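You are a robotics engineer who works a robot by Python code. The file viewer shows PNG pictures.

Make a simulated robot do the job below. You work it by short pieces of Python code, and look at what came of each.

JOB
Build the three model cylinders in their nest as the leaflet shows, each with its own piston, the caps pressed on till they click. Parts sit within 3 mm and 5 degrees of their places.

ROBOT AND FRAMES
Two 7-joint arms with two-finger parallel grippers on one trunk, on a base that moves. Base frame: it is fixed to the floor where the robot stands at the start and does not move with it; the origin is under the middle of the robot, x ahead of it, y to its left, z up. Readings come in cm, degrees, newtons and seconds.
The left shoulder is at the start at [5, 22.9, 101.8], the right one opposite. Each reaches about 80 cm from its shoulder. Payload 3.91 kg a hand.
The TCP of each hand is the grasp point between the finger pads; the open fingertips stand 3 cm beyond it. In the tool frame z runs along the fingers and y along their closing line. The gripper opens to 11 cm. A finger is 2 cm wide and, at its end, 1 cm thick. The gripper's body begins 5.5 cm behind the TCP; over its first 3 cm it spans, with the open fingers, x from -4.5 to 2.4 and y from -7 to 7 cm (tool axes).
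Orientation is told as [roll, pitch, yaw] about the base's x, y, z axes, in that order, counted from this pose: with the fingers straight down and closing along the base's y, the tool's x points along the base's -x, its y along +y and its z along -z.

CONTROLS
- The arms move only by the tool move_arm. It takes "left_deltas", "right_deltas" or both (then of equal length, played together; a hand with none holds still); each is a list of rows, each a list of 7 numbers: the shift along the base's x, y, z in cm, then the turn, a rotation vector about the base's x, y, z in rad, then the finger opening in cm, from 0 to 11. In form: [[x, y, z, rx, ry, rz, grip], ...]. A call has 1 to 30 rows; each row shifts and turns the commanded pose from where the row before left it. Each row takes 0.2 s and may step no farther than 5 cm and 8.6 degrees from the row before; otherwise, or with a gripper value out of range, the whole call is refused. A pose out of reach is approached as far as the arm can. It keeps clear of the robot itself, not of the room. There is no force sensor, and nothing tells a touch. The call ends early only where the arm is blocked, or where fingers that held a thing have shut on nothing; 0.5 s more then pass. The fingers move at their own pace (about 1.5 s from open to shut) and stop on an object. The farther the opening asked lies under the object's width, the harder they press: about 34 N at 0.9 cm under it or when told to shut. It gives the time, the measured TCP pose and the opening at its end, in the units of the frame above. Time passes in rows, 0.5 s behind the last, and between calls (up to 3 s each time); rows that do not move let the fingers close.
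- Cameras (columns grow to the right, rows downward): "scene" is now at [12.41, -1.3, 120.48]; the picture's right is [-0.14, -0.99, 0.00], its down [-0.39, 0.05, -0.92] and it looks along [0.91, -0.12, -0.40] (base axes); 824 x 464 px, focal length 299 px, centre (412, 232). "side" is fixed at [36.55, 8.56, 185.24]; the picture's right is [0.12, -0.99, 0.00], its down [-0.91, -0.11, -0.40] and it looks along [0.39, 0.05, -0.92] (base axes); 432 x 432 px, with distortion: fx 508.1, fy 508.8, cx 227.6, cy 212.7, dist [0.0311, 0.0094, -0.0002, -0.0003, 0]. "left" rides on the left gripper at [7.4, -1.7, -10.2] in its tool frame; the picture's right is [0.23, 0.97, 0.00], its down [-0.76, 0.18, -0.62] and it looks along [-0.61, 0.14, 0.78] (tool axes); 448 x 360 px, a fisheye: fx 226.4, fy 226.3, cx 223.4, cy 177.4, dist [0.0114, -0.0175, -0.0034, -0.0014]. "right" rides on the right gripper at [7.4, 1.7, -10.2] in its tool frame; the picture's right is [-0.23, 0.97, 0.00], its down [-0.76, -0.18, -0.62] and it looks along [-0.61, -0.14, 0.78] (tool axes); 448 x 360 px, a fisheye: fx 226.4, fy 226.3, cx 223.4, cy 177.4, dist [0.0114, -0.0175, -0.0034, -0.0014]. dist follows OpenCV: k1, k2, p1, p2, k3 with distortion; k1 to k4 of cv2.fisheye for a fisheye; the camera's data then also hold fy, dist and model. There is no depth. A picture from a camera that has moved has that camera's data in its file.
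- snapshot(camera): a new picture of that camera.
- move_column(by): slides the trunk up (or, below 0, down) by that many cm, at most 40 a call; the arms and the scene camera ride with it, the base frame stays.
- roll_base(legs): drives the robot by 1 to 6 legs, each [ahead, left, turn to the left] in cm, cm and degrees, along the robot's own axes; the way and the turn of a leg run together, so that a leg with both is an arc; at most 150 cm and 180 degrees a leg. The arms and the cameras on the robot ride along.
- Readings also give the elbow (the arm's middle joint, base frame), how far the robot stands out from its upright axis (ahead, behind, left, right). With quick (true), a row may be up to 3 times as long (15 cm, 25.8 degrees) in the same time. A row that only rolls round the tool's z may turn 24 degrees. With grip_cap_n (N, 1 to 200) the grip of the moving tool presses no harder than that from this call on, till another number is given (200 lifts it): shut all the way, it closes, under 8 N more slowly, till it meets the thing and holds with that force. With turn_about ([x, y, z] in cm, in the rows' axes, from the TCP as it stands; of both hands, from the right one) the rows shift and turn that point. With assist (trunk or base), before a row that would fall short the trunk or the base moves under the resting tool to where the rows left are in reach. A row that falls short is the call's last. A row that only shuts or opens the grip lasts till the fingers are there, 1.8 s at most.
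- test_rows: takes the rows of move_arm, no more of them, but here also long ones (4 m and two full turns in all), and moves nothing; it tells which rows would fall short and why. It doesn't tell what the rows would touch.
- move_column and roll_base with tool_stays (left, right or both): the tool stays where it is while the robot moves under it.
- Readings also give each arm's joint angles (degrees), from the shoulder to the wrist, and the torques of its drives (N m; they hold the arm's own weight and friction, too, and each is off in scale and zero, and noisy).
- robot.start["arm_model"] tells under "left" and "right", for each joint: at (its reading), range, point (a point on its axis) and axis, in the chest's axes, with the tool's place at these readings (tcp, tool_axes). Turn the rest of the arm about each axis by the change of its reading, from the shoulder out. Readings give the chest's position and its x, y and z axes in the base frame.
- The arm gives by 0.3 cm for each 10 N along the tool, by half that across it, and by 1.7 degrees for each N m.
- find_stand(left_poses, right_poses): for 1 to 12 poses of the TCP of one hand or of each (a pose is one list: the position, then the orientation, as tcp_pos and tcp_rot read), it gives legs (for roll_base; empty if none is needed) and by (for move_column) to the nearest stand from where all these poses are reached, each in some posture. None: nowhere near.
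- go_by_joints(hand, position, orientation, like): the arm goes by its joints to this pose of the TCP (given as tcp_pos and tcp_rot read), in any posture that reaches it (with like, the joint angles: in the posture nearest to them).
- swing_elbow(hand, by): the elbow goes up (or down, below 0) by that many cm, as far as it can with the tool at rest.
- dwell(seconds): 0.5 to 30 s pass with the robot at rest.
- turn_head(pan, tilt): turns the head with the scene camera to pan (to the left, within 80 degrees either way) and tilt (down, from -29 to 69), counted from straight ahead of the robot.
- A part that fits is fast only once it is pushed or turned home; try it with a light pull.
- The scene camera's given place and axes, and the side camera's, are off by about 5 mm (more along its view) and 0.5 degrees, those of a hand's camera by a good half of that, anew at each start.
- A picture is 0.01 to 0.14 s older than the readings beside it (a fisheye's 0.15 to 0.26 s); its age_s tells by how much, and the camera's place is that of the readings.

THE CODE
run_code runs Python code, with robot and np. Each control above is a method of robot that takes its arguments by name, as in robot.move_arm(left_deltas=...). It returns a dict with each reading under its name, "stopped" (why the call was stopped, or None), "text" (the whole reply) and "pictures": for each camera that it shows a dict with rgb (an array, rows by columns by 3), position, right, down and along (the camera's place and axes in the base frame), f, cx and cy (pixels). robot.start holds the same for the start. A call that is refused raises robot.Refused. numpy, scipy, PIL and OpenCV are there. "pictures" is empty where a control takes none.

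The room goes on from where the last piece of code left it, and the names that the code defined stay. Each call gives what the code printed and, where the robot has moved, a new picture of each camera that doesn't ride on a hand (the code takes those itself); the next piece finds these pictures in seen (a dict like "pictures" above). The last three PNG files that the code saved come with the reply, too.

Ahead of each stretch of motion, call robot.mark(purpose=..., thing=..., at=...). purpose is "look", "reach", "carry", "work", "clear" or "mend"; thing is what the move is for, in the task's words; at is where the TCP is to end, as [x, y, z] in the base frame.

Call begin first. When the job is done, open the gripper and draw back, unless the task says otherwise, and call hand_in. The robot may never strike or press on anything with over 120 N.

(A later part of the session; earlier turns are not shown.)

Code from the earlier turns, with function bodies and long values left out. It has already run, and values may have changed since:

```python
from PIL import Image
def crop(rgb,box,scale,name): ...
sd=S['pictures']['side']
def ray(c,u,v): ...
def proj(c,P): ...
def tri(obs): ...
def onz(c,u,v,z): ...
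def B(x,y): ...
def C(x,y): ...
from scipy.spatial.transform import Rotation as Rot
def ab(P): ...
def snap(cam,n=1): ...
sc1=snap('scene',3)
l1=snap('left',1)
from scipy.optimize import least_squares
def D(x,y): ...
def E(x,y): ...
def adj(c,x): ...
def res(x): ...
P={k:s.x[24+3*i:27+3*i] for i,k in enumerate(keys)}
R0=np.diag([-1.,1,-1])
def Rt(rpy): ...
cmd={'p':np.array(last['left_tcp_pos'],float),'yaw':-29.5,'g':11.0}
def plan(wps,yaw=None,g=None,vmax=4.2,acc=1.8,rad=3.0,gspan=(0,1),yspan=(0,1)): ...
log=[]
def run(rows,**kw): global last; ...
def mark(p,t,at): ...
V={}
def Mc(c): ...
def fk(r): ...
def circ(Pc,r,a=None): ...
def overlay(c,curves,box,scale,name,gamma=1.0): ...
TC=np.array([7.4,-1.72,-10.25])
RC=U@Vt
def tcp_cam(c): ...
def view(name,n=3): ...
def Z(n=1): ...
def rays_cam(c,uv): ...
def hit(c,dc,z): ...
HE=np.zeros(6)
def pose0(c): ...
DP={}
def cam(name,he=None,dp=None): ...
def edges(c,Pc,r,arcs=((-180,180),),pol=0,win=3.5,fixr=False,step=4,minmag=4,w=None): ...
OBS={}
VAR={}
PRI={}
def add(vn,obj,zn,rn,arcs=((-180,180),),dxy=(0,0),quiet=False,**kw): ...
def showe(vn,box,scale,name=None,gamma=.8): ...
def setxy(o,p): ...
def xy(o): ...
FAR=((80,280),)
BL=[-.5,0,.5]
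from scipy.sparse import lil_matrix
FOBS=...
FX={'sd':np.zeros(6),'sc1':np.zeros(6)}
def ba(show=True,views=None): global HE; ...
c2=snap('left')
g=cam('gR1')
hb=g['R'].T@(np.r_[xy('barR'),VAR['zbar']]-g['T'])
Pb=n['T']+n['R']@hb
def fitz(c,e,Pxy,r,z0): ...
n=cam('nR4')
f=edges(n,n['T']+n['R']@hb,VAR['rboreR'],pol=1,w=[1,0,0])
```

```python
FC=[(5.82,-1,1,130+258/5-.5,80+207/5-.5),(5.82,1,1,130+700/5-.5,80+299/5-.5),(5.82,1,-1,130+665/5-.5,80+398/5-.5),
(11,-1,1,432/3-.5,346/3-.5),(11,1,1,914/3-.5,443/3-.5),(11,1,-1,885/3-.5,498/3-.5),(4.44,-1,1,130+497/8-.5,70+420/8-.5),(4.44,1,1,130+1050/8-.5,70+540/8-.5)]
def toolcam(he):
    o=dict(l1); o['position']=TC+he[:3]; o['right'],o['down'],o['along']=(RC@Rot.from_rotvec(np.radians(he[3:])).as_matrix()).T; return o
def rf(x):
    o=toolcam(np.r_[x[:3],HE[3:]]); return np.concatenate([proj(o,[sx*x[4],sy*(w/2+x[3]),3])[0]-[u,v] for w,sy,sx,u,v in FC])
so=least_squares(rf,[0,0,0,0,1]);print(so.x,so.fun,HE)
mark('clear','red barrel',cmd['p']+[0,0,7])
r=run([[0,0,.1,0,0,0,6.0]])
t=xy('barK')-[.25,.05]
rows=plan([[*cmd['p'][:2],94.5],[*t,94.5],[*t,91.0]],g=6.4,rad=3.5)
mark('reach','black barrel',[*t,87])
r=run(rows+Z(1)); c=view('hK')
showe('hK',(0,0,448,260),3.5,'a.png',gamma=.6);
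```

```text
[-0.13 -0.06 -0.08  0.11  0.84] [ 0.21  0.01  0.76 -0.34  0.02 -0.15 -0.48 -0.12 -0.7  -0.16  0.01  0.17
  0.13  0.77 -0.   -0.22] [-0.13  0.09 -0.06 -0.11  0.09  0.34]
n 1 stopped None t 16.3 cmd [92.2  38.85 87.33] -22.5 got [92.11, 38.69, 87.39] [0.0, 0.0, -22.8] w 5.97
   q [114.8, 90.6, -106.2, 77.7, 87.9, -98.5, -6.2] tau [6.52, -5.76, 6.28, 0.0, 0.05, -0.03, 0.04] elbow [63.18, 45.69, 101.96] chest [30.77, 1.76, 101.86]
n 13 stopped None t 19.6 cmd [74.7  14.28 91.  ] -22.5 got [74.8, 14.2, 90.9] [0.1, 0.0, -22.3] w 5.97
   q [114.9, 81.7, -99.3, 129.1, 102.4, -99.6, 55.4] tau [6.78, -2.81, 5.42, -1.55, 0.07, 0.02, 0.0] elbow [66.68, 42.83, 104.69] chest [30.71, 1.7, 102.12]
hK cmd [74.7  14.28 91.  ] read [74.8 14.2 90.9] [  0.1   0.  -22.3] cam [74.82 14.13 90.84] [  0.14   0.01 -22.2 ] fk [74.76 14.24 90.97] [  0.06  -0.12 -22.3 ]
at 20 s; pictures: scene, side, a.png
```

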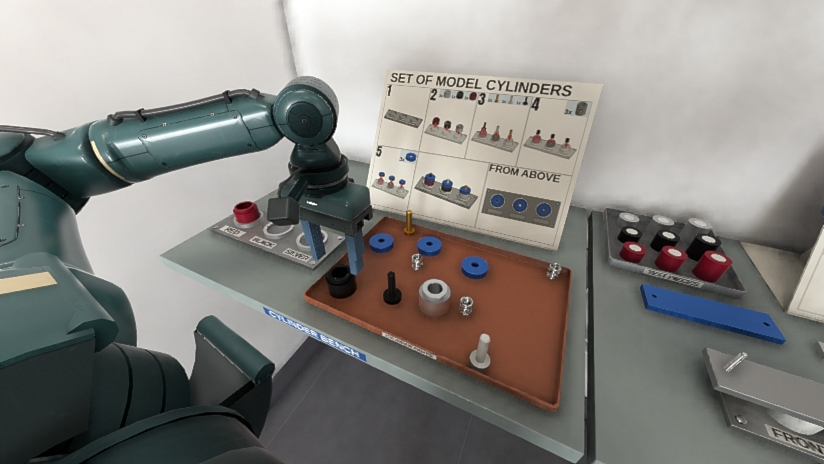

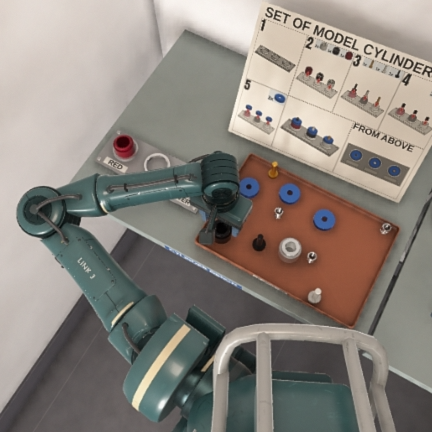

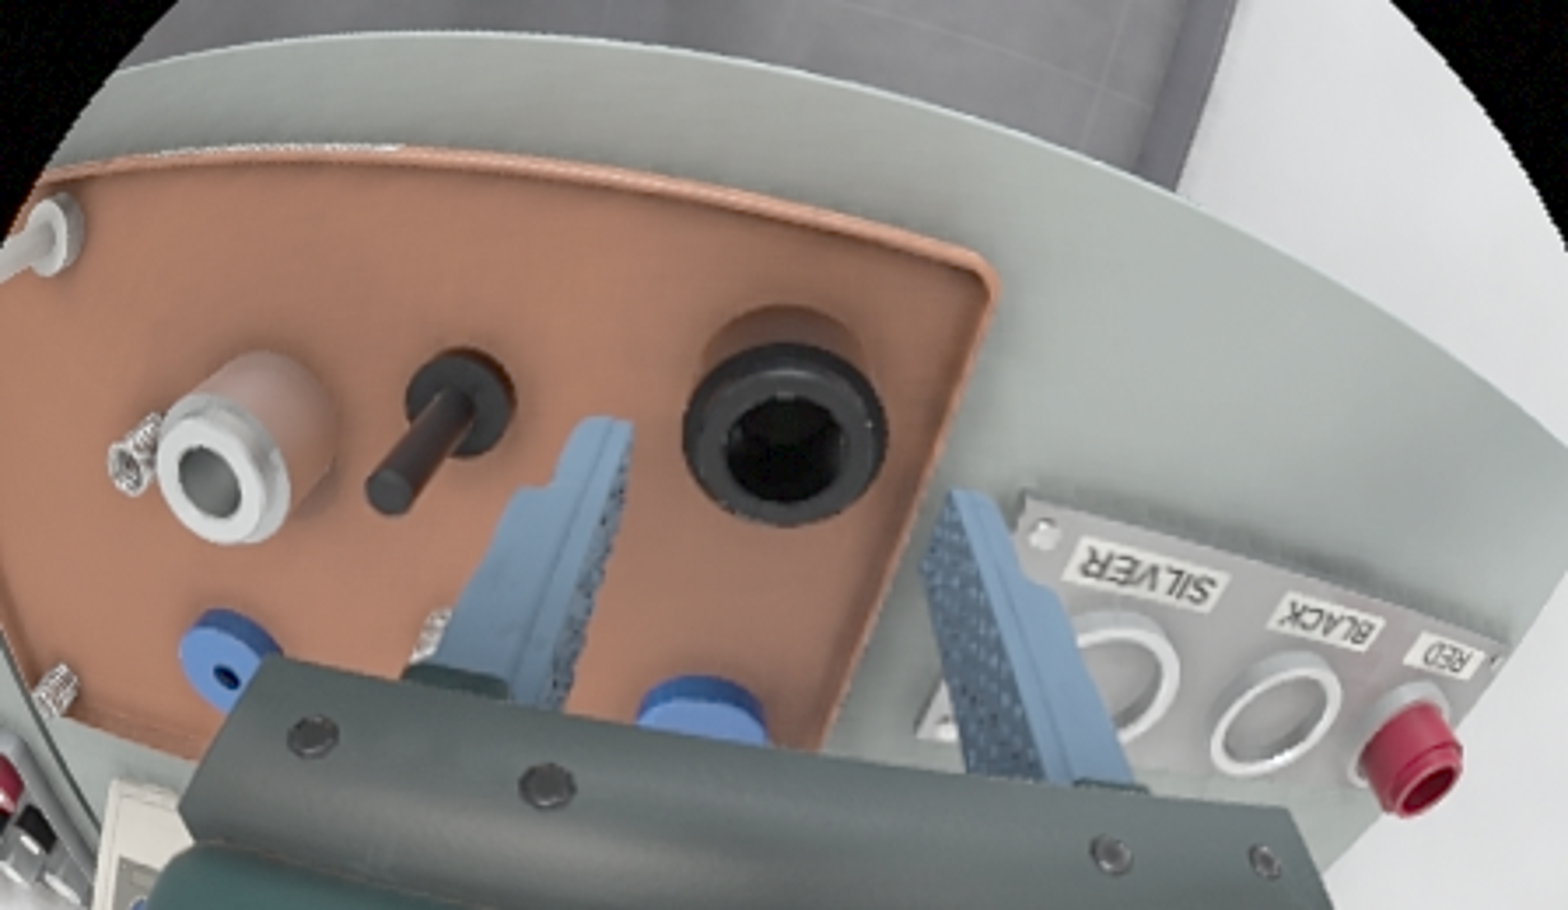

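```python
TC=TC+np.array([-.13,-.05,-.08]); HE[:3]=0
TC0=np.array([7.4,-1.72,-10.25])
def tcp_cam(c):
    R=Mc(c)@RC.T; return c['position']-R@TC0, Rot.from_matrix(R@R0).as_euler('xyz',degrees=True)
from scipy.optimize._numdiff import approx_derivative, group_columns
def ba(show=True):
    global HE
    vs=sorted({k[0] for k in OBS}); names=sorted({n for k in OBS for n in (k[1]+'.x',k[1]+'.y',k[2],k[3])}|{n for f in FOBS for n in (f[1]+'.x',f[1]+'.y',f[2])})
    ix={n:18+6*len(vs)+i for i,n in enumerate(names)}
    x0=np.r_[HE,FX['sd'],FX['sc1'],np.concatenate([DP.get(v,np.zeros(6)) for v in vs]),[VAR[n] for n in names]]
    sp=np.array([.05]*3+[.06]*3)
    def res(x,dep=None):
        cc={v:cam(v,x[:6],x[18+6*i:24+6*i]) for i,v in enumerate(vs)}
        r=[x[:6]/np.array([.05,.015,.06,.25,.25,.25]),x[6:18]/.45]; d=[list(range(6)),list(range(6,18))]
        for i in range(len(vs)): r.append(x[18+6*i:24+6*i]/sp); d.append(list(range(18+6*i,24+6*i)))
        for (v,obj,zn,rn),o in OBS.items():
            c=cc[v]; Pc=x[[ix[obj+'.x'],ix[obj+'.y'],ix[zn]]]; X=hit(c,o['d'],Pc[2]); px=np.linalg.norm(c['position']-Pc)/c['f']
            u=(X-Pc); L=np.linalg.norm(u,axis=1); u/=L[:,None]; dv=(Pc-c['position'])/(px*c['f']); tn=np.c_[-u[:,1],u[:,0],u[:,2]]
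            fs=abs(dv[2])/np.sqrt(1-(tn@dv)**2)
            r.append((L-x[ix[rn]])*fs/px/(.3*np.sqrt(max(len(X),6)/6))); i=vs.index(v)
            d.append(list(range(6))+list(range(18+6*i,24+6*i))+[ix[obj+'.x'],ix[obj+'.y'],ix[zn],ix[rn]])
        fc={'sd':adj(sd,x[6:12]),'sc1':adj(sc1,x[12:18])}
        for c,k,zn,u,v in FOBS:
            j=[ix[k+'.x'],ix[k+'.y'],ix[zn]]; r.append((proj(fc[c],x[j])[0]-[u,v])/.35); d.append(list(range(6,18))+j)
        for n,(m,s_) in PRI.items():
            if n in ix: r.append(np.array([(x[ix[n]]-m)/s_])); d.append([ix[n]])
        if dep: return r,d
        return np.concatenate(r)
    r,d=res(x0,1); Sp=lil_matrix((sum(map(len,r)),len(x0)),dtype=int); k=0
    for a,b in zip(r,d): Sp[np.ix_(range(k,k+len(a)),b)]=1; k+=len(a)
    grp=group_columns(Sp); x=x0.copy()
    for it in range(3):
        J=approx_derivative(res,x,method='2-point',sparsity=(Sp,grp)).toarray(); x-=np.linalg.solve(J.T@J+1e-2*np.eye(len(x)),J.T@res(x))
    sdv=np.sqrt(np.diag(np.linalg.inv(J.T@J+1e-2*np.eye(len(x)))))
    HE=x[:6]; FX['sd']=x[6:12]; FX['sc1']=x[12:18]
    for i,v in enumerate(vs): DP[v]=x[18+6*i:24+6*i]
    for n in names: VAR[n]=float(x[ix[n]])
    print('chi2',round(float((res(x)**2).sum()),1),'HE',HE)
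    if show: print(' '.join(f'{n}={VAR[n]:.3f}({sdv[ix[n]]:.2f})' for n in names if show is True or any(s in n for s in show)))
ba(False)
add('hK','barS','zbar','rboreS',pol=1,step=8);add('hK','barK','zbar','rboreK',pol=1,minmag=1.5,step=6)
add('hK','ringK','zring','rri',pol=1,step=6,win=2);add('hK','cap3','zcap','rhole',pol=1,w=[0,0,1],win=2.5,step=15)
VAR.update(zph=82.95,rpK=1.4,rpW=1.2,rpG=1.0,zpt=87.6,rrod=.5,ztray=82.3,rneck=1.83); setxy('pisK',P['pisK']+[.25,-.05,0]); setxy('pisW',P['pisW']+[.25,-.05,0]); setxy('pisG',P['pisG']+[.25,-.05,0])
add('hK','barK','zsh','rbar',((-130,130),),pol=1);add('hK','barK','ztray','rbar',((-60,60),),pol=1,minmag=2)
add('hR','barR','ztray','rbar',((-60,60),),pol=1,w=[0,1,0],minmag=2);add('gR1','barR','ztray','rbar',((-50,50),),pol=1,w=[0,1,0],minmag=2)
add('hR','barR','zsh','rbar',((-130,-70),(70,130)),pol=1,w=[0,1,0],minmag=2)
for vn in('hK','hR'):
    add(vn,'pisK','zph','rpK',((-140,-80),(80,140)),pol=1,step=6); add(vn,'pisK','ztray','rpK',((-70,70),),pol=1,step=6,fixr=True)
add('hK','pisK','zpt','rrod',FAR,pol=1,step=10)
ba()
showe('hK',(30,70,290,210),6,'a.png',gamma=.6);print(cam('hK')['T'],DP['hK'])
```

```text
chi2 138.5 HE [-0.01  0.   -0.   -0.15  0.08  0.34]
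hK barS zbar rboreS [72.418, -0.522, 85.975] 1.088 (45, 45) 0.18
hK barK zbar rboreK [74.867, 14.188, 85.975] 1.301 (46, 60) 0.28
hK ringK zring rri [89.319, 30.665, 83.543] 2.318 (57, 60) 0.24
hK cap3 zcap rhole [80.495, -7.471, 83.582] 0.597 (24, 24) 0.13
hK barK zsh rbar [74.845, 14.184, 85.45] 2.275 (65, 65) 0.17
hK barK ztray rbar [74.948, 14.168, 82.3] 2.313 (30, 30) 0.15
hR barR ztray rbar [72.661, -13.455, 82.3] 2.264 (30, 30) 0.11
gR1 barR ztray rbar [72.719, -13.486, 82.3] 2.328 (25, 25) 0.17
hR barR zsh rbar [72.6, -13.45, 85.45] 2.266 (30, 30) 0.12
hK pisK zph rpK [73.43, 5.758, 82.95] 1.469 (20, 20) 0.12
hK pisK ztray rpK [73.345, 5.889, 82.3] 1.4 (24, 24) 0.23
hR pisK zph rpK [73.473, 6.217, 82.95] 1.463 (20, 20) 0.14
hR pisK ztray rpK [73.36, 6.016, 82.3] 1.4 (21, 24) 0.17
hK pisK zpt rrod [73.332, 5.919, 87.6] 0.579 (20, 20) 0.22
chi2 164.3 HE [-0.01  0.   -0.01 -0.17  0.06  0.33]
barK.x=74.883(0.06) barK.y=14.174(0.05) barR.x=72.628(0.07) barR.y=-13.476(0.05) barS.x=72.425(0.06) barS.y=-0.579(0.04) cap1.x=86.291(0.07) cap1.y=9.422(0.05) cap2.x=85.871(0.08) cap2.y=0.281(0.05) cap3.x=80.532(0.07) cap3.y=-7.554(0.05) pisK.x=73.337(0.06) pisK.y=5.902(0.04) rbar=2.282(0.01) rboreK=1.305(0.01) rboreR=1.492(0.01) rboreS=1.100(0.01) rcap=2.259(0.01) rhole=0.592(0.01) ringK.x=89.344(0.06) ringK.y=30.673(0.04) ringR.x=92.524(0.06) ringR.y=38.522(0.05) ringS.x=86.147(0.06) ringS.y=22.803(0.06) rpK=1.445(0.01) rri=2.348(0.01) rro=2.958(0.01) rrod=0.581(0.02) zbar=85.955(0.07) zcap=83.564(0.08) zph=83.264(0.09) zpt=87.597(0.08) zring=83.543(0.07) zsh=85.381(0.08) ztray=82.468(0.08)
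[74.77 14.19 90.92] [-0.01  0.    0.02  0.   -0.01  0.  ]
at 20 s; pictures: a.png
```

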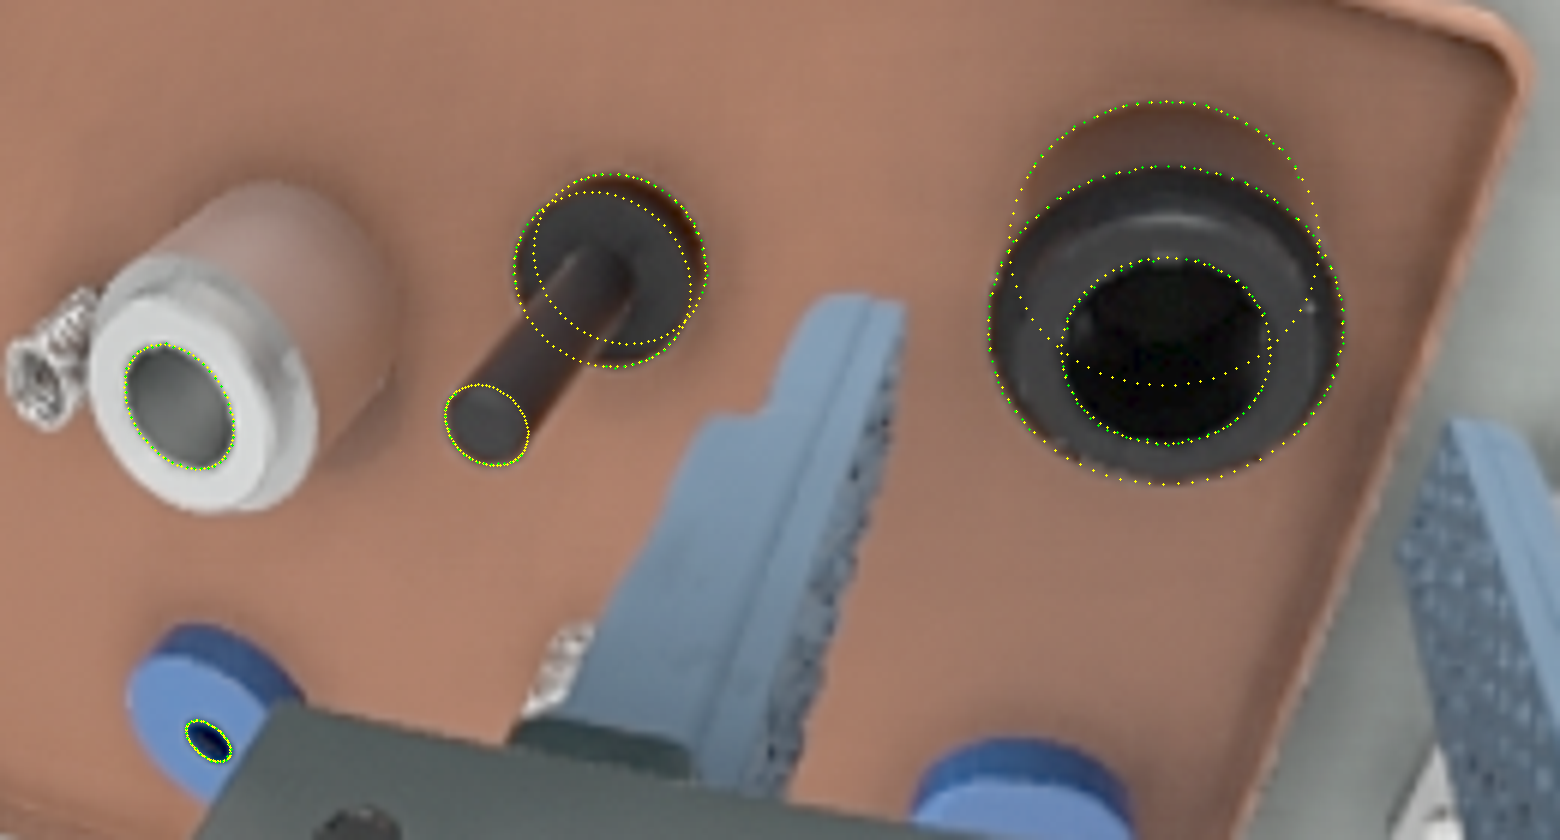

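```python
r=run(plan([[74.84,14.25,87.0]],acc=1.2))
r=run([[0,0,0,0,0,0,0]],grip_cap_n=22); c=view('gK')
def held(vn,rn,dz,**kw):
    n=cam(vn); f=edges(n,n['T']+n['R']@np.array([0,0,dz]),VAR[rn],**kw); print('held',f['P'],round(f['r'],3),f['n'],'tool',n['R'].T@(f['P']-n['T'])); return f['P']
add('gK','barS','zbar','rboreS',pol=1,step=8);add('gK','pisK','ztray','rpK',((-70,70),),pol=1,step=6,fixr=True);ba(False)
dzK=cam('gK')['T'][2]-VAR['zbar']
held('gK','rboreK',dzK,pol=1,minmag=1.5,win=5)
if 4.3<r['left_grip_width']<4.6:
    t=xy('ringK')+[-.05,.1]
    mark('carry','black barrel',[*t,87.45])
    r=run(plan([[*cmd['p'][:2],92.5],[*t,92.5],[*t,88.9]],rad=2.5,acc=1.4)+Z(2)); c=view('nK')
    showe('nK',(60,50,400,210),4.5,'a.png',gamma=.6);
```

```text
n 4 stopped None t 20.8 cmd [74.84 14.25 87.  ] -22.5 got [74.76, 14.15, 86.81] [0.1, 0.1, -22.3] w 5.97
   q [109.6, 82.9, -102.1, 130.9, 96.5, -94.0, 55.2] tau [6.45, -1.75, 5.4, -0.61, 0.01, 0.03, 0.04] elbow [66.36, 43.26, 103.78] chest [30.71, 1.71, 102.12]
n 1 stopped None t 21.9 cmd [74.84 14.25 87.  ] -22.5 got [74.74, 14.17, 86.77] [0.1, 0.0, -22.3] w 4.53
   q [109.5, 82.9, -102.1, 130.7, 96.5, -94.0, 55.0] tau [6.58, -1.55, 5.51, -0.97, 0.09, 0.04, -0.03] elbow [66.36, 43.26, 103.78] chest [30.71, 1.71, 102.12]
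gK cmd [74.84 14.25 87.  ] read [74.74 14.17 86.77] [  0.1   0.  -22.3] cam [74.86 14.18 86.86] [  0.13  -0.07 -22.22] fk [74.77 14.23 86.95] [  0.06  -0.   -22.32]
gK barS zbar rboreS [72.379, -0.531, 85.955] 1.065 (42, 45) 0.28
gK pisK ztray rpK [73.304, 5.919, 82.468] 1.445 (24, 24) 0.16
chi2 171.1 HE [-0.01  0.   -0.01 -0.18  0.05  0.32]
held [74.88 14.15 85.95] 1.314 (68, 90) tool [-0.1  -0.02  0.94]
n 12 stopped None t 24.4 cmd [89.29 30.77 88.9 ] -22.5 got [89.22, 30.66, 89.0] [0.1, 0.1, -22.3] w 4.51
   q [105.2, 90.0, -94.5, 93.6, 90.6, -100.7, 11.0] tau [6.75, -2.81, 6.62, -0.3, 0.11, -0.01, 0.03] elbow [63.28, 45.0, 102.35] chest [30.72, 1.71, 102.12]
nK cmd [89.29 30.77 88.9 ] read [89.22 30.66 89.  ] [  0.1   0.1 -22.3] cam [89.3  30.66 89.03] [  0.07  -0.06 -22.15] fk [89.13 30.71 89.07] [  0.08   0.01 -22.2 ]
at 24 s; pictures: scene, side, a.png
```

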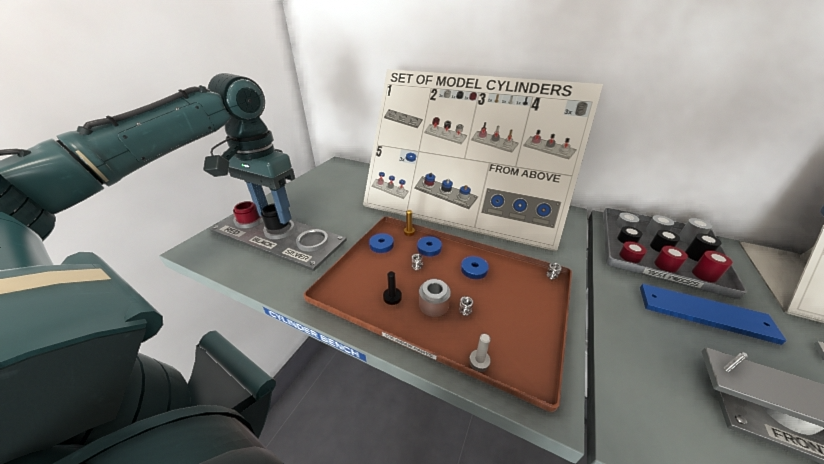

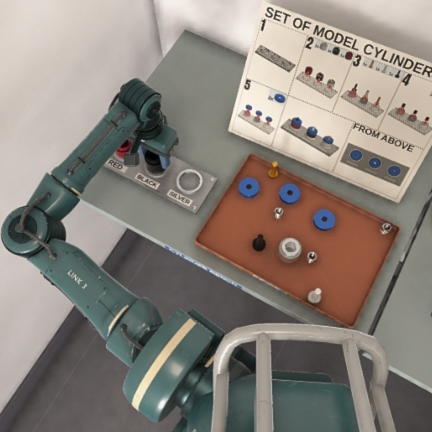

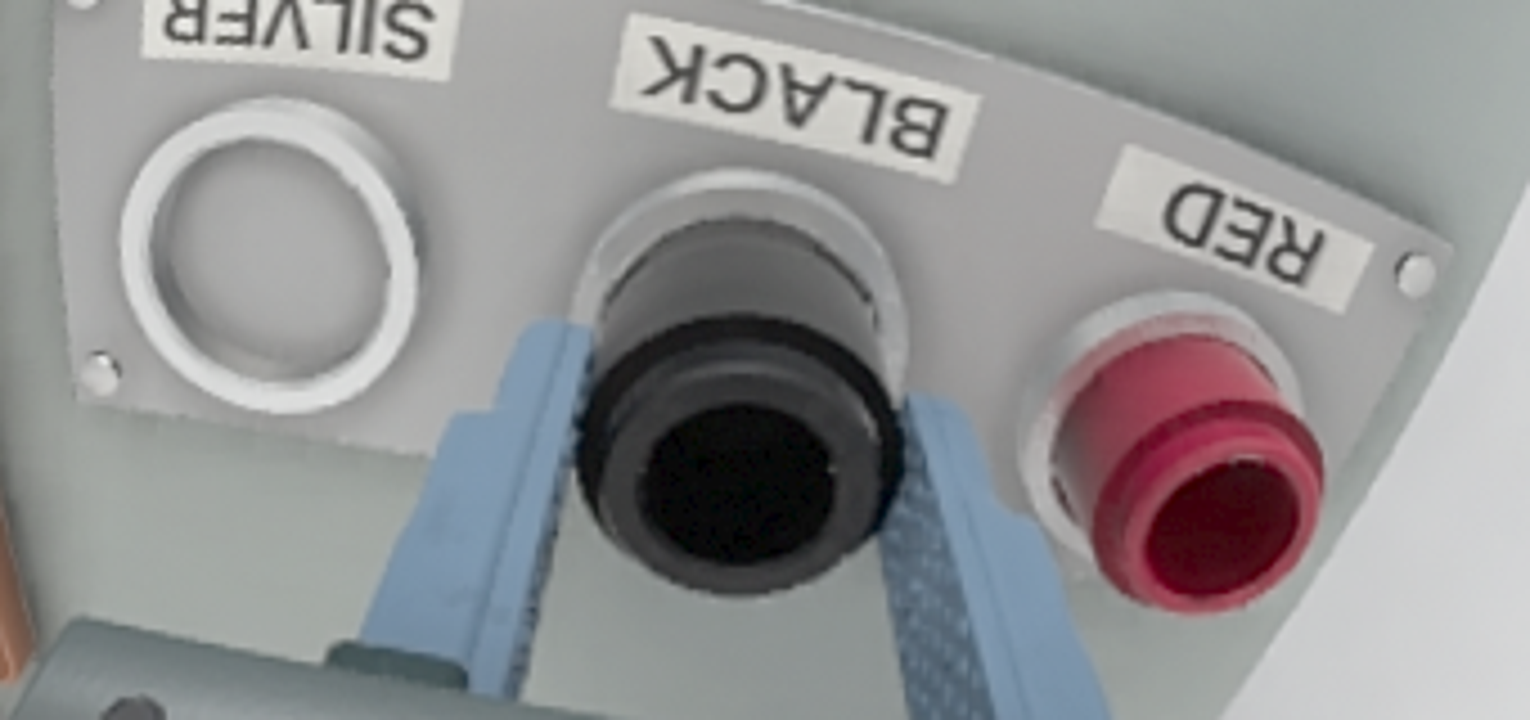

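```python
VAR['zbn']=86.42; setxy('bR',xy('ringR'))
add('nK','ringS','zring','rri',pol=1);add('nK','ringS','zring','rro',FAR,pol=-1);add('nK','ringK','zring','rri',((-60,60),),pol=1,win=2)
add('nK','bR','zbn','rboreR',pol=1,w=[1,0,0],step=6);add('hK','bR','zbn','rboreR',pol=1,w=[1,0,0],step=10,win=2)
ba(['ring','bR','zbn'])
h=held('nK','rboreK',dzK,pol=1,minmag=1.5,win=5);print(xy('ringK')-h[:2],cam('nK')['T'],cam('gK')['T'])
```

```text
nK ringS zring rri [86.166, 22.783, 83.538] 2.357 (87, 90) 0.24
nK ringS zring rro [86.212, 22.672, 83.538] 2.913 (50, 50) 0.17
nK ringK zring rri [89.336, 30.625, 83.538] 2.307 (29, 30) 0.2
nK bR zbn rboreR [92.505, 38.511, 86.42] 1.472 (59, 60) 0.2
hK bR zbn rboreR [92.699, 38.79, 86.42] 1.579 (26, 36) 0.28
chi2 206.5 HE [-0.01  0.   -0.01 -0.15  0.05  0.34]
bR.x=92.391(0.08) bR.y=38.496(0.06) ringK.x=89.354(0.06) ringK.y=30.654(0.04) ringR.x=92.540(0.06) ringR.y=38.515(0.04) ringS.x=86.146(0.06) ringS.y=22.772(0.05) zbn=86.542(0.09) zring=83.514(0.07)
held [89.25 30.67 88.11] 1.315 (67, 90) tool [-0.09 -0.    0.94]
[ 0.11 -0.01] [89.16 30.71 89.06] [74.79 14.19 86.89]
at 24 s; pictures: none, as the robot has not moved
```

```python
def down(dxy,dz,step=.35,settle=1):
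    n=max(1,int(np.ceil(abs(dz)/step-1e-6))); m=min(n,2) if n>2 else n
    return run([[float(dxy[0]/m) if i<m else 0,float(dxy[1]/m) if i<m else 0,float(dz/n),0,0,0,float(cmd['g'])] for i in range(n)]+Z(settle))
r=down((.09,0),-.68); c=view('nK2')
add('nK2','ringS','zring','rri',pol=1);add('nK2','ringS','zring','rro',FAR,pol=-1);add('nK2','bR','zbn','rboreR',pol=1,w=[1,0,0],step=6)
del OBS[('hK','bR','zbn','rboreR')]
ba(['bR','zbn'])
h=held('nK2','rboreK',dzK,pol=1,minmag=1.5,win=5);d=xy('ringK')-h[:2];print(d,cam('nK2')['T'])
ims=[showe('nK2',(130,70,320,200),5,gamma=.6)]
if np.linalg.norm(d)<.07:
    r=down(d*.7,87.28-cam('nK2')['T'][2],step=.3,settle=0); c=view('nK3'); held('nK3','rboreK',dzK,pol=1,minmag=1.5,win=5)
    ims.append(showe('nK3',(130,70,320,200),5,gamma=.6))
Image.fromarray(np.vstack(ims)).save('a.png')
```

```text
n 3 stopped None t 25.3 cmd [89.38 30.77 88.22] -22.5 got [89.4, 30.73, 88.31] [0.1, 0.1, -22.3] w 4.51
   q [104.4, 90.0, -94.9, 93.5, 90.5, -99.4, 10.8] tau [6.07, -1.95, 6.47, -0.2, 0.04, 0.08, -0.01] elbow [63.28, 45.0, 102.35] chest [30.72, 1.71, 102.12]
nK2 cmd [89.38 30.77 88.22] read [89.4  30.73 88.31] [  0.1   0.1 -22.3] cam [89.31 30.52 88.31] [  0.07  -0.04 -22.31] fk [89.29 30.68 88.42] [  0.07  -0.1  -22.29]
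nK2 ringS zring rri [86.182, 22.769, 83.514] 2.364 (82, 90) 0.27
nK2 ringS zring rro [86.22, 22.667, 83.514] 2.924 (50, 50) 0.17
nK2 bR zbn rboreR [92.449, 38.478, 86.542] 1.465 (55, 60) 0.26
chi2 216.6 HE [-0.01  0.   -0.01 -0.17  0.07  0.35]
bR.x=92.592(0.10) bR.y=38.605(0.06) zbn=86.312(0.11)
held [89.38 30.62 87.37] 1.317 (69, 90) tool [-0.09  0.    0.94]
[-0.02  0.05] [89.29 30.65 88.31]
n 4 stopped None t 26.4 cmd [89.37 30.8  87.19] -22.5 got [89.3, 30.73, 87.28] [0.1, 0.1, -22.3] w 4.51
   q [103.3, 90.4, -95.6, 93.8, 90.3, -97.6, 10.7] tau [6.36, -1.72, 6.36, -0.15, -0.04, 0.0, 0.0] elbow [62.86, 45.44, 102.26] chest [30.71, 1.7, 102.12]
nK3 cmd [89.37 30.8  87.19] read [89.3  30.73 87.28] [  0.1   0.1 -22.3] cam [89.31 30.71 87.34] [ -0.    -0.07 -22.22] fk [89.26 30.76 87.37] [  0.1   -0.11 -22.27]
held [89.37 30.7  86.39] 1.314 (74, 90) tool [-0.1  -0.    0.94]
at 26 s; pictures: scene, side, a.png
```

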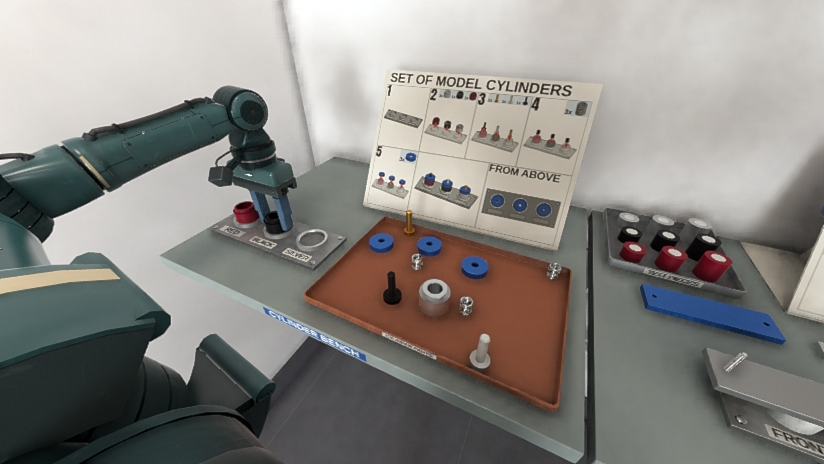

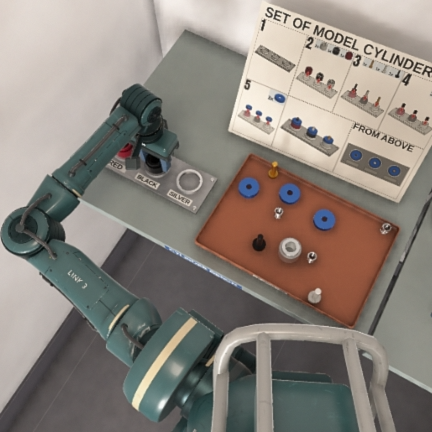

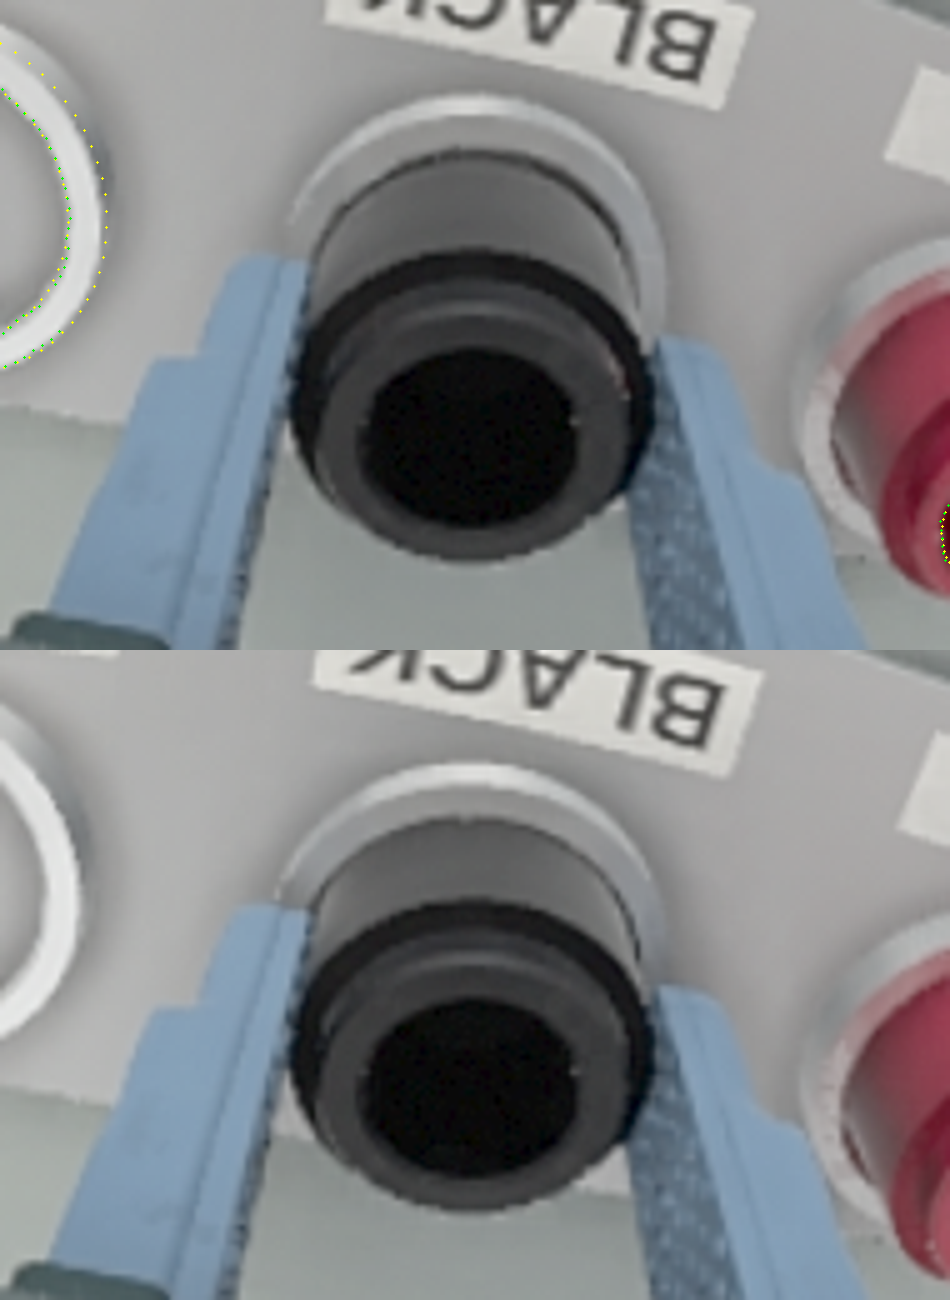

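```python
mark('clear','black barrel',cmd['p']+[0,0,6])
r=run([[0,0,0,0,0,0,6.0]])
t=xy('barS')
mark('reach','silver barrel',[*t,87])
r=run(plan([[*cmd['p'][:2],94],[*t,94],[*t,91.0]],yaw=-52.5,rad=3,yspan=(.15,.85),acc=1.6)+Z(1)); c=view('hS')
add('hS','barS','zbar','rboreS',pol=1,step=6)
n=cam('hS')
for k in('cap1','cap2','cap3','pisK','pisW','pisG'): print(k,proj(n,[*xy(k),83.5]))
showe('hS',(0,0,448,260),3.5,'a.png',gamma=.8);print(xy('barS'),n['T'])
```

```text
n 1 stopped None t 26.9 cmd [89.37 30.8  87.19] -22.5 got [89.31, 30.69, 87.27] [0.1, 0.0, -22.3] w 6.03
   q [103.2, 90.3, -95.6, 93.8, 90.4, -97.6, 10.8] tau [6.22, -2.73, 6.55, -0.13, 0.03, 0.01, 0.01] elbow [63.23, 45.37, 102.13] chest [30.71, 1.71, 102.12]
n 14 stopped None t 29.9 cmd [72.42 -0.58 91.  ] -52.5 got [72.39, -0.69, 91.09] [-0.2, -0.1, -52.2] w 6.03
   q [105.0, 51.3, -91.2, 120.6, 103.5, -94.1, 47.0] tau [10.52, -0.21, 5.77, -1.37, 0.06, 0.07, 0.0] elbow [75.34, 29.1, 107.45] chest [30.72, 1.71, 102.12]
hS cmd [72.42 -0.58 91.  ] read [72.39 -0.69 91.09] [ -0.2  -0.1 -52.2] cam [72.4  -0.79 91.09] [ -0.13  -0.16 -52.18] fk [72.37 -0.71 91.19] [ -0.15  -0.06 -52.26]
hS barS zbar rboreS [72.325, -0.562, 85.947] 1.16 (52, 60) 0.25
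cap1 [[373.39 159.  ]]
cap2 [[305.13 196.71]]
cap3 [[222.89 203.01]]
pisK [[294.89  77.28]]
pisW [[107.77  85.67]]
pisG [[347.64 201.32]]
[72.42 -0.58] [72.37 -0.73 91.12]
at 30 s; pictures: scene, side, a.png
```

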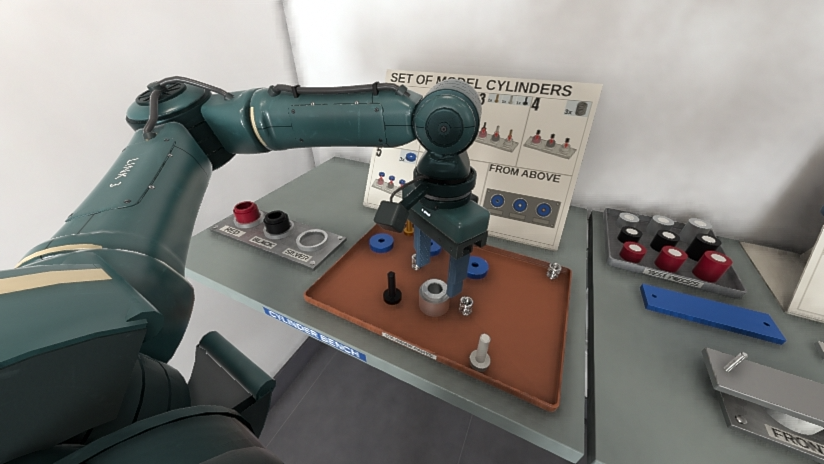

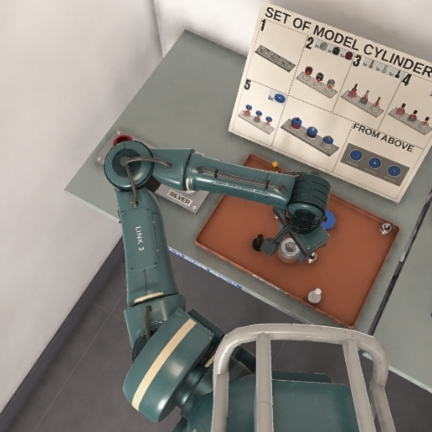

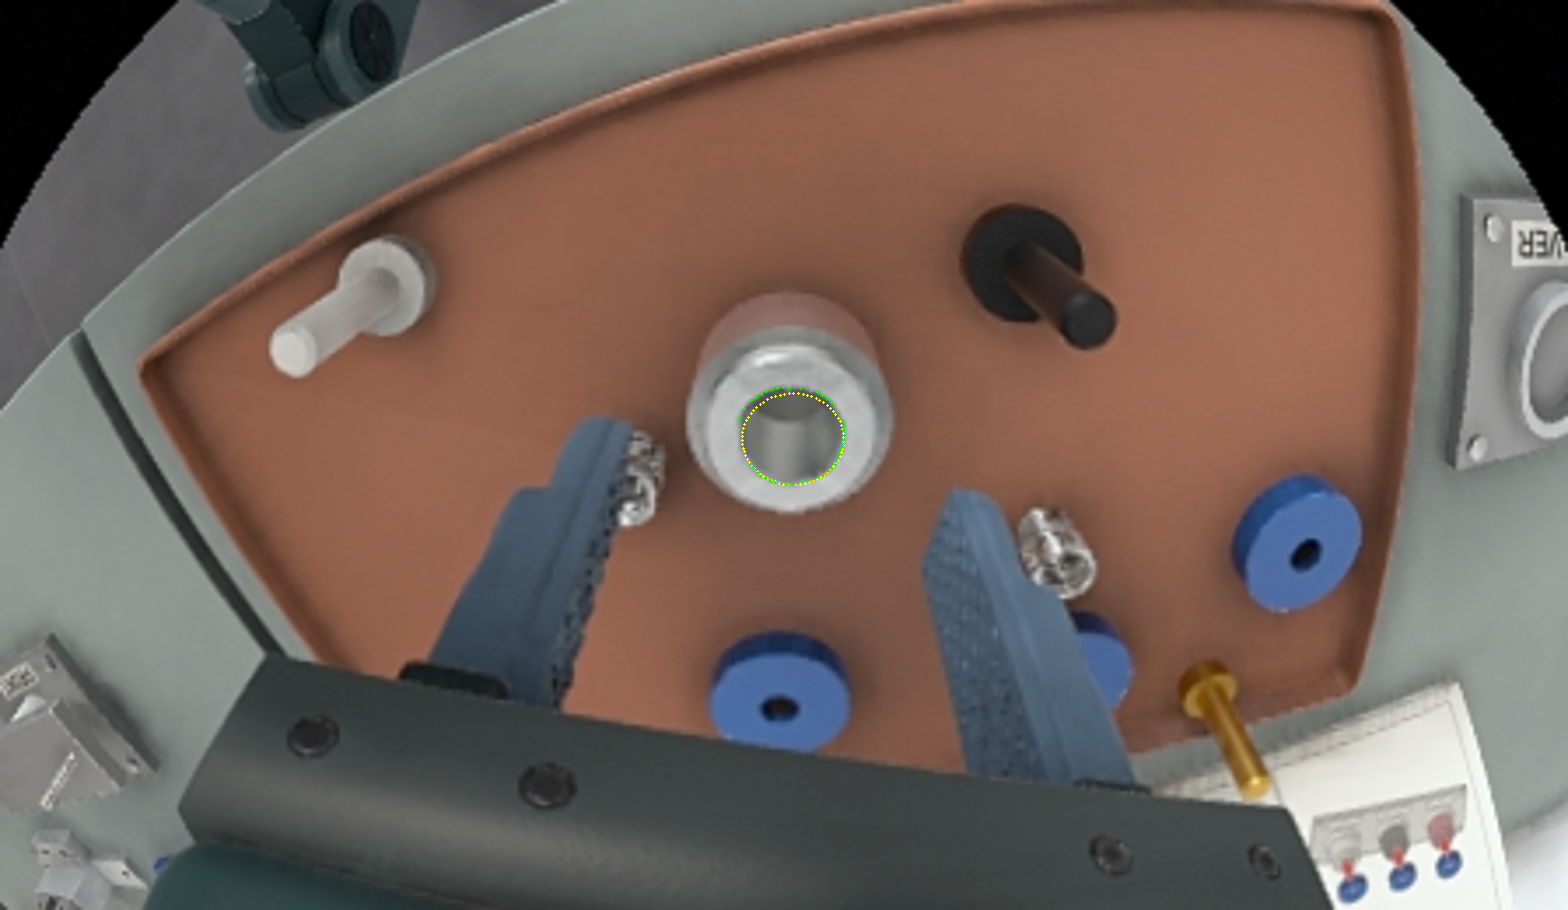

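```python
del OBS[('hS','barS','zbar','rboreS')]
add('hS','barS','zbar','rboreS',FAR,pol=1,step=6)
add('hS','barS','zsh','rbar',((-130,-60),(60,130)),pol=-1)
for k in('cap1','cap3'): add('hS',k,'zcap','rhole',pol=1,w=[0,0,1],win=2.5,step=15)
add('hS','cap1','zcap','rcap',FAR,pol=-1,w=BL,step=8)
for k in('cap1','cap3'): add('hS',k,'ztray','rcap',((-70,70),),pol=-1,w=BL,step=8,fixr=True)
for k in('cap1','cap2'): add('hR',k,'ztray','rcap',((-70,70),),pol=-1,w=BL,step=8,fixr=True)
add('hS','pisK','zph','rpK',((-130,-80),(80,130)),pol=1,step=6); add('hS','pisK','ztray','rpK',((-70,70),),pol=1,step=6,fixr=True);add('hS','pisK','zpt','rrod',FAR,pol=1,step=10)
add('hR','pisK','zpt','rrod',((90,150),(210,270)),pol=0,step=10,fixr=True,win=2,minmag=1)
add('hS','pisW','zpt','rrod',FAR,pol=-1,step=10);add('hS','pisW','ztray','rpW',((-70,70),),pol=-1,step=8,fixr=True);add('hS','pisW','zph','rpW',((-130,-80),(80,130)),pol=-1,step=6)
add('hS','pisG','ztray','rpG',((-70,70),),pol=1,w=[0,-.5,1],step=10,fixr=True,minmag=1)
ba()
showe('hS',(0,0,448,260),3.5,'a.png',gamma=.8);n=cam('hS');print(xy('barS'),n['T'])
d=xy('barS')-n['T'][:2]
assert np.linalg.norm(d)<.4
r=run(plan([[*(cmd['p'][:2]+d*.8),86.9]],acc=1.2))
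r=run([[0,0,0,0,0,0,0]],grip_cap_n=22); c=view('gS')
add('gS','pisK','zpt','rrod',FAR,pol=1,step=10);add('gS','pisK','ztray','rpK',((-70,70),),pol=1,step=6,fixr=True);add('gS','pisW','zpt','rrod',FAR,pol=-1,step=10);ba(False)
dzS=cam('gS')['T'][2]-VAR['zsh']
h=held('gS','rbar',dzS,arcs=((-60,60),),pol=0,win=4,fixr=True); held('gS','rboreS',dzS-.57,arcs=FAR,pol=1,win=4,fixr=True)
showe('gS',(130,70,320,200),6,'b.png',gamma=.8);
```

```text
hS barS zbar rboreS [72.387, -0.578, 85.947] 1.11 (34, 34) 0.24
hS barS zsh rbar [72.279, -0.549, 85.374] 2.284 (36, 36) 0.15
hS cap1 zcap rhole [86.061, 9.359, 83.557] 0.605 (24, 24) 0.17
hS cap3 zcap rhole [80.352, -7.492, 83.557] 0.584 (23, 24) 0.2
hS cap1 zcap rcap [85.992, 9.347, 83.557] 2.262 (25, 25) 0.11
hS cap1 ztray rcap [85.986, 9.342, 82.458] 2.26 (18, 18) 0.16
hS cap3 ztray rcap [80.317, -7.446, 82.458] 2.26 (17, 18) 0.2
hR cap1 ztray rcap [86.197, 9.328, 82.458] 2.26 (18, 18) 0.08
hR cap2 ztray rcap [85.781, 0.224, 82.458] 2.26 (18, 18) 0.09
hS pisK zph rpK [73.191, 5.841, 83.267] 1.439 (18, 18) 0.15
hS pisK ztray rpK [73.233, 5.836, 82.458] 1.441 (24, 24) 0.24
hS pisK zpt rrod [73.199, 5.846, 87.594] 0.582 (20, 20) 0.06
hR pisK zpt rrod [73.308, 5.946, 87.594] 0.581 (11, 12) 0.13
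hS pisW zpt rrod [63.353, -6.272, 87.594] 0.592 (20, 20) 0.17
hS pisW ztray rpW [63.231, -6.621, 82.458] 1.2 (15, 18) 0.18
hS pisW zph rpW [63.342, -6.278, 83.267] 1.258 (18, 18) 0.12
hS pisG ztray rpG [90.133, 4.348, 82.458] 1.0 (14, 14) 0.19
chi2 453.0 HE [ 0.01  0.   -0.01 -0.25  0.07  0.39]
bR.x=92.598(0.09) bR.y=38.602(0.06) barK.x=74.901(0.05) barK.y=14.185(0.04) barR.x=72.645(0.05) barR.y=-13.485(0.04) barS.x=72.442(0.05) barS.y=-0.595(0.04) cap1.x=86.236(0.06) cap1.y=9.392(0.04) cap2.x=85.824(0.06) cap2.y=0.250(0.04) cap3.x=80.469(0.06) cap3.y=-7.525(0.05) pisG.x=90.318(0.12) pisG.y=4.367(0.06) pisK.x=73.348(0.05) pisK.y=5.903(0.04) pisW.x=63.286(0.05) pisW.y=-6.498(0.05) rbar=2.291(0.01) rboreK=1.306(0.01) rboreR=1.492(0.01) rboreS=1.108(0.01) rcap=2.278(0.01) rhole=0.595(0.01) ringK.x=89.374(0.05) ringK.y=30.663(0.04) ringR.x=92.560(0.06) ringR.y=38.518(0.04) ringS.x=86.164(0.05) ringS.y=22.797(0.05) rpG=0.954(0.06) rpK=1.457(0.01) rpW=1.179(0.01) rri=2.350(0.01) rro=2.960(0.01) rrod=0.590(0.01) zbar=85.928(0.07) zbn=86.334(0.11) zcap=83.606(0.07) zph=83.198(0.08) zpt=87.500(0.07) zring=83.538(0.07) zsh=85.320(0.08) ztray=82.472(0.07)
[72.44 -0.59] [72.38 -0.7  91.25]
n 4 stopped None t 31.1 cmd [72.47 -0.49 86.9 ] -52.5 got [72.33, -0.68, 87.07] [-0.2, -0.1, -52.2] w 6.03
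   q [100.2, 52.1, -93.7, 122.6, 97.6, -90.1, 47.6] tau [10.71, 0.39, 5.75, -0.73, 0.05, 0.06, 0.05] elbow [75.31, 29.45, 105.67] chest [30.71, 1.7, 102.12]
n 1 stopped None t 32.1 cmd [72.47 -0.49 86.9 ] -52.5 got [72.32, -0.67, 87.07] [0.0, -0.1, -52.7] w 4.55
   q [100.2, 52.1, -93.7, 122.6, 97.6, -90.2, 47.3] tau [10.78, -0.15, 5.83, -1.08, 0.06, -0.03, 0.05] elbow [75.31, 29.45, 105.67] chest [30.71, 1.7, 102.12]
gS cmd [72.47 -0.49 86.9 ] read [72.32 -0.67 87.07] [  0.   -0.1 -52.7] cam [72.23 -0.58 87.  ] [ -0.02   0.04 -52.48] fk [72.29 -0.59 87.07] [ -0.07  -0.09 -52.57]
gS pisK zpt rrod [73.404, 5.924, 87.5] 0.607 (20, 20) 0.17
gS pisK ztray rpK [73.304, 5.903, 82.472] 1.457 (23, 24) 0.16
gS pisW zpt rrod [63.218, -6.583, 87.5] 0.616 (20, 20) 0.24
chi2 479.1 HE [ 0.01  0.   -0.01 -0.26  0.08  0.39]
held [72.31 -0.62 85.34] 2.291 (23, 30) tool [-0.01  0.01  1.62]
held [72.46 -0.76 85.91] 1.108 (28, 50) tool [-0.22  0.03  1.05]
at 32 s; pictures: scene, side, a.png, b.png
```

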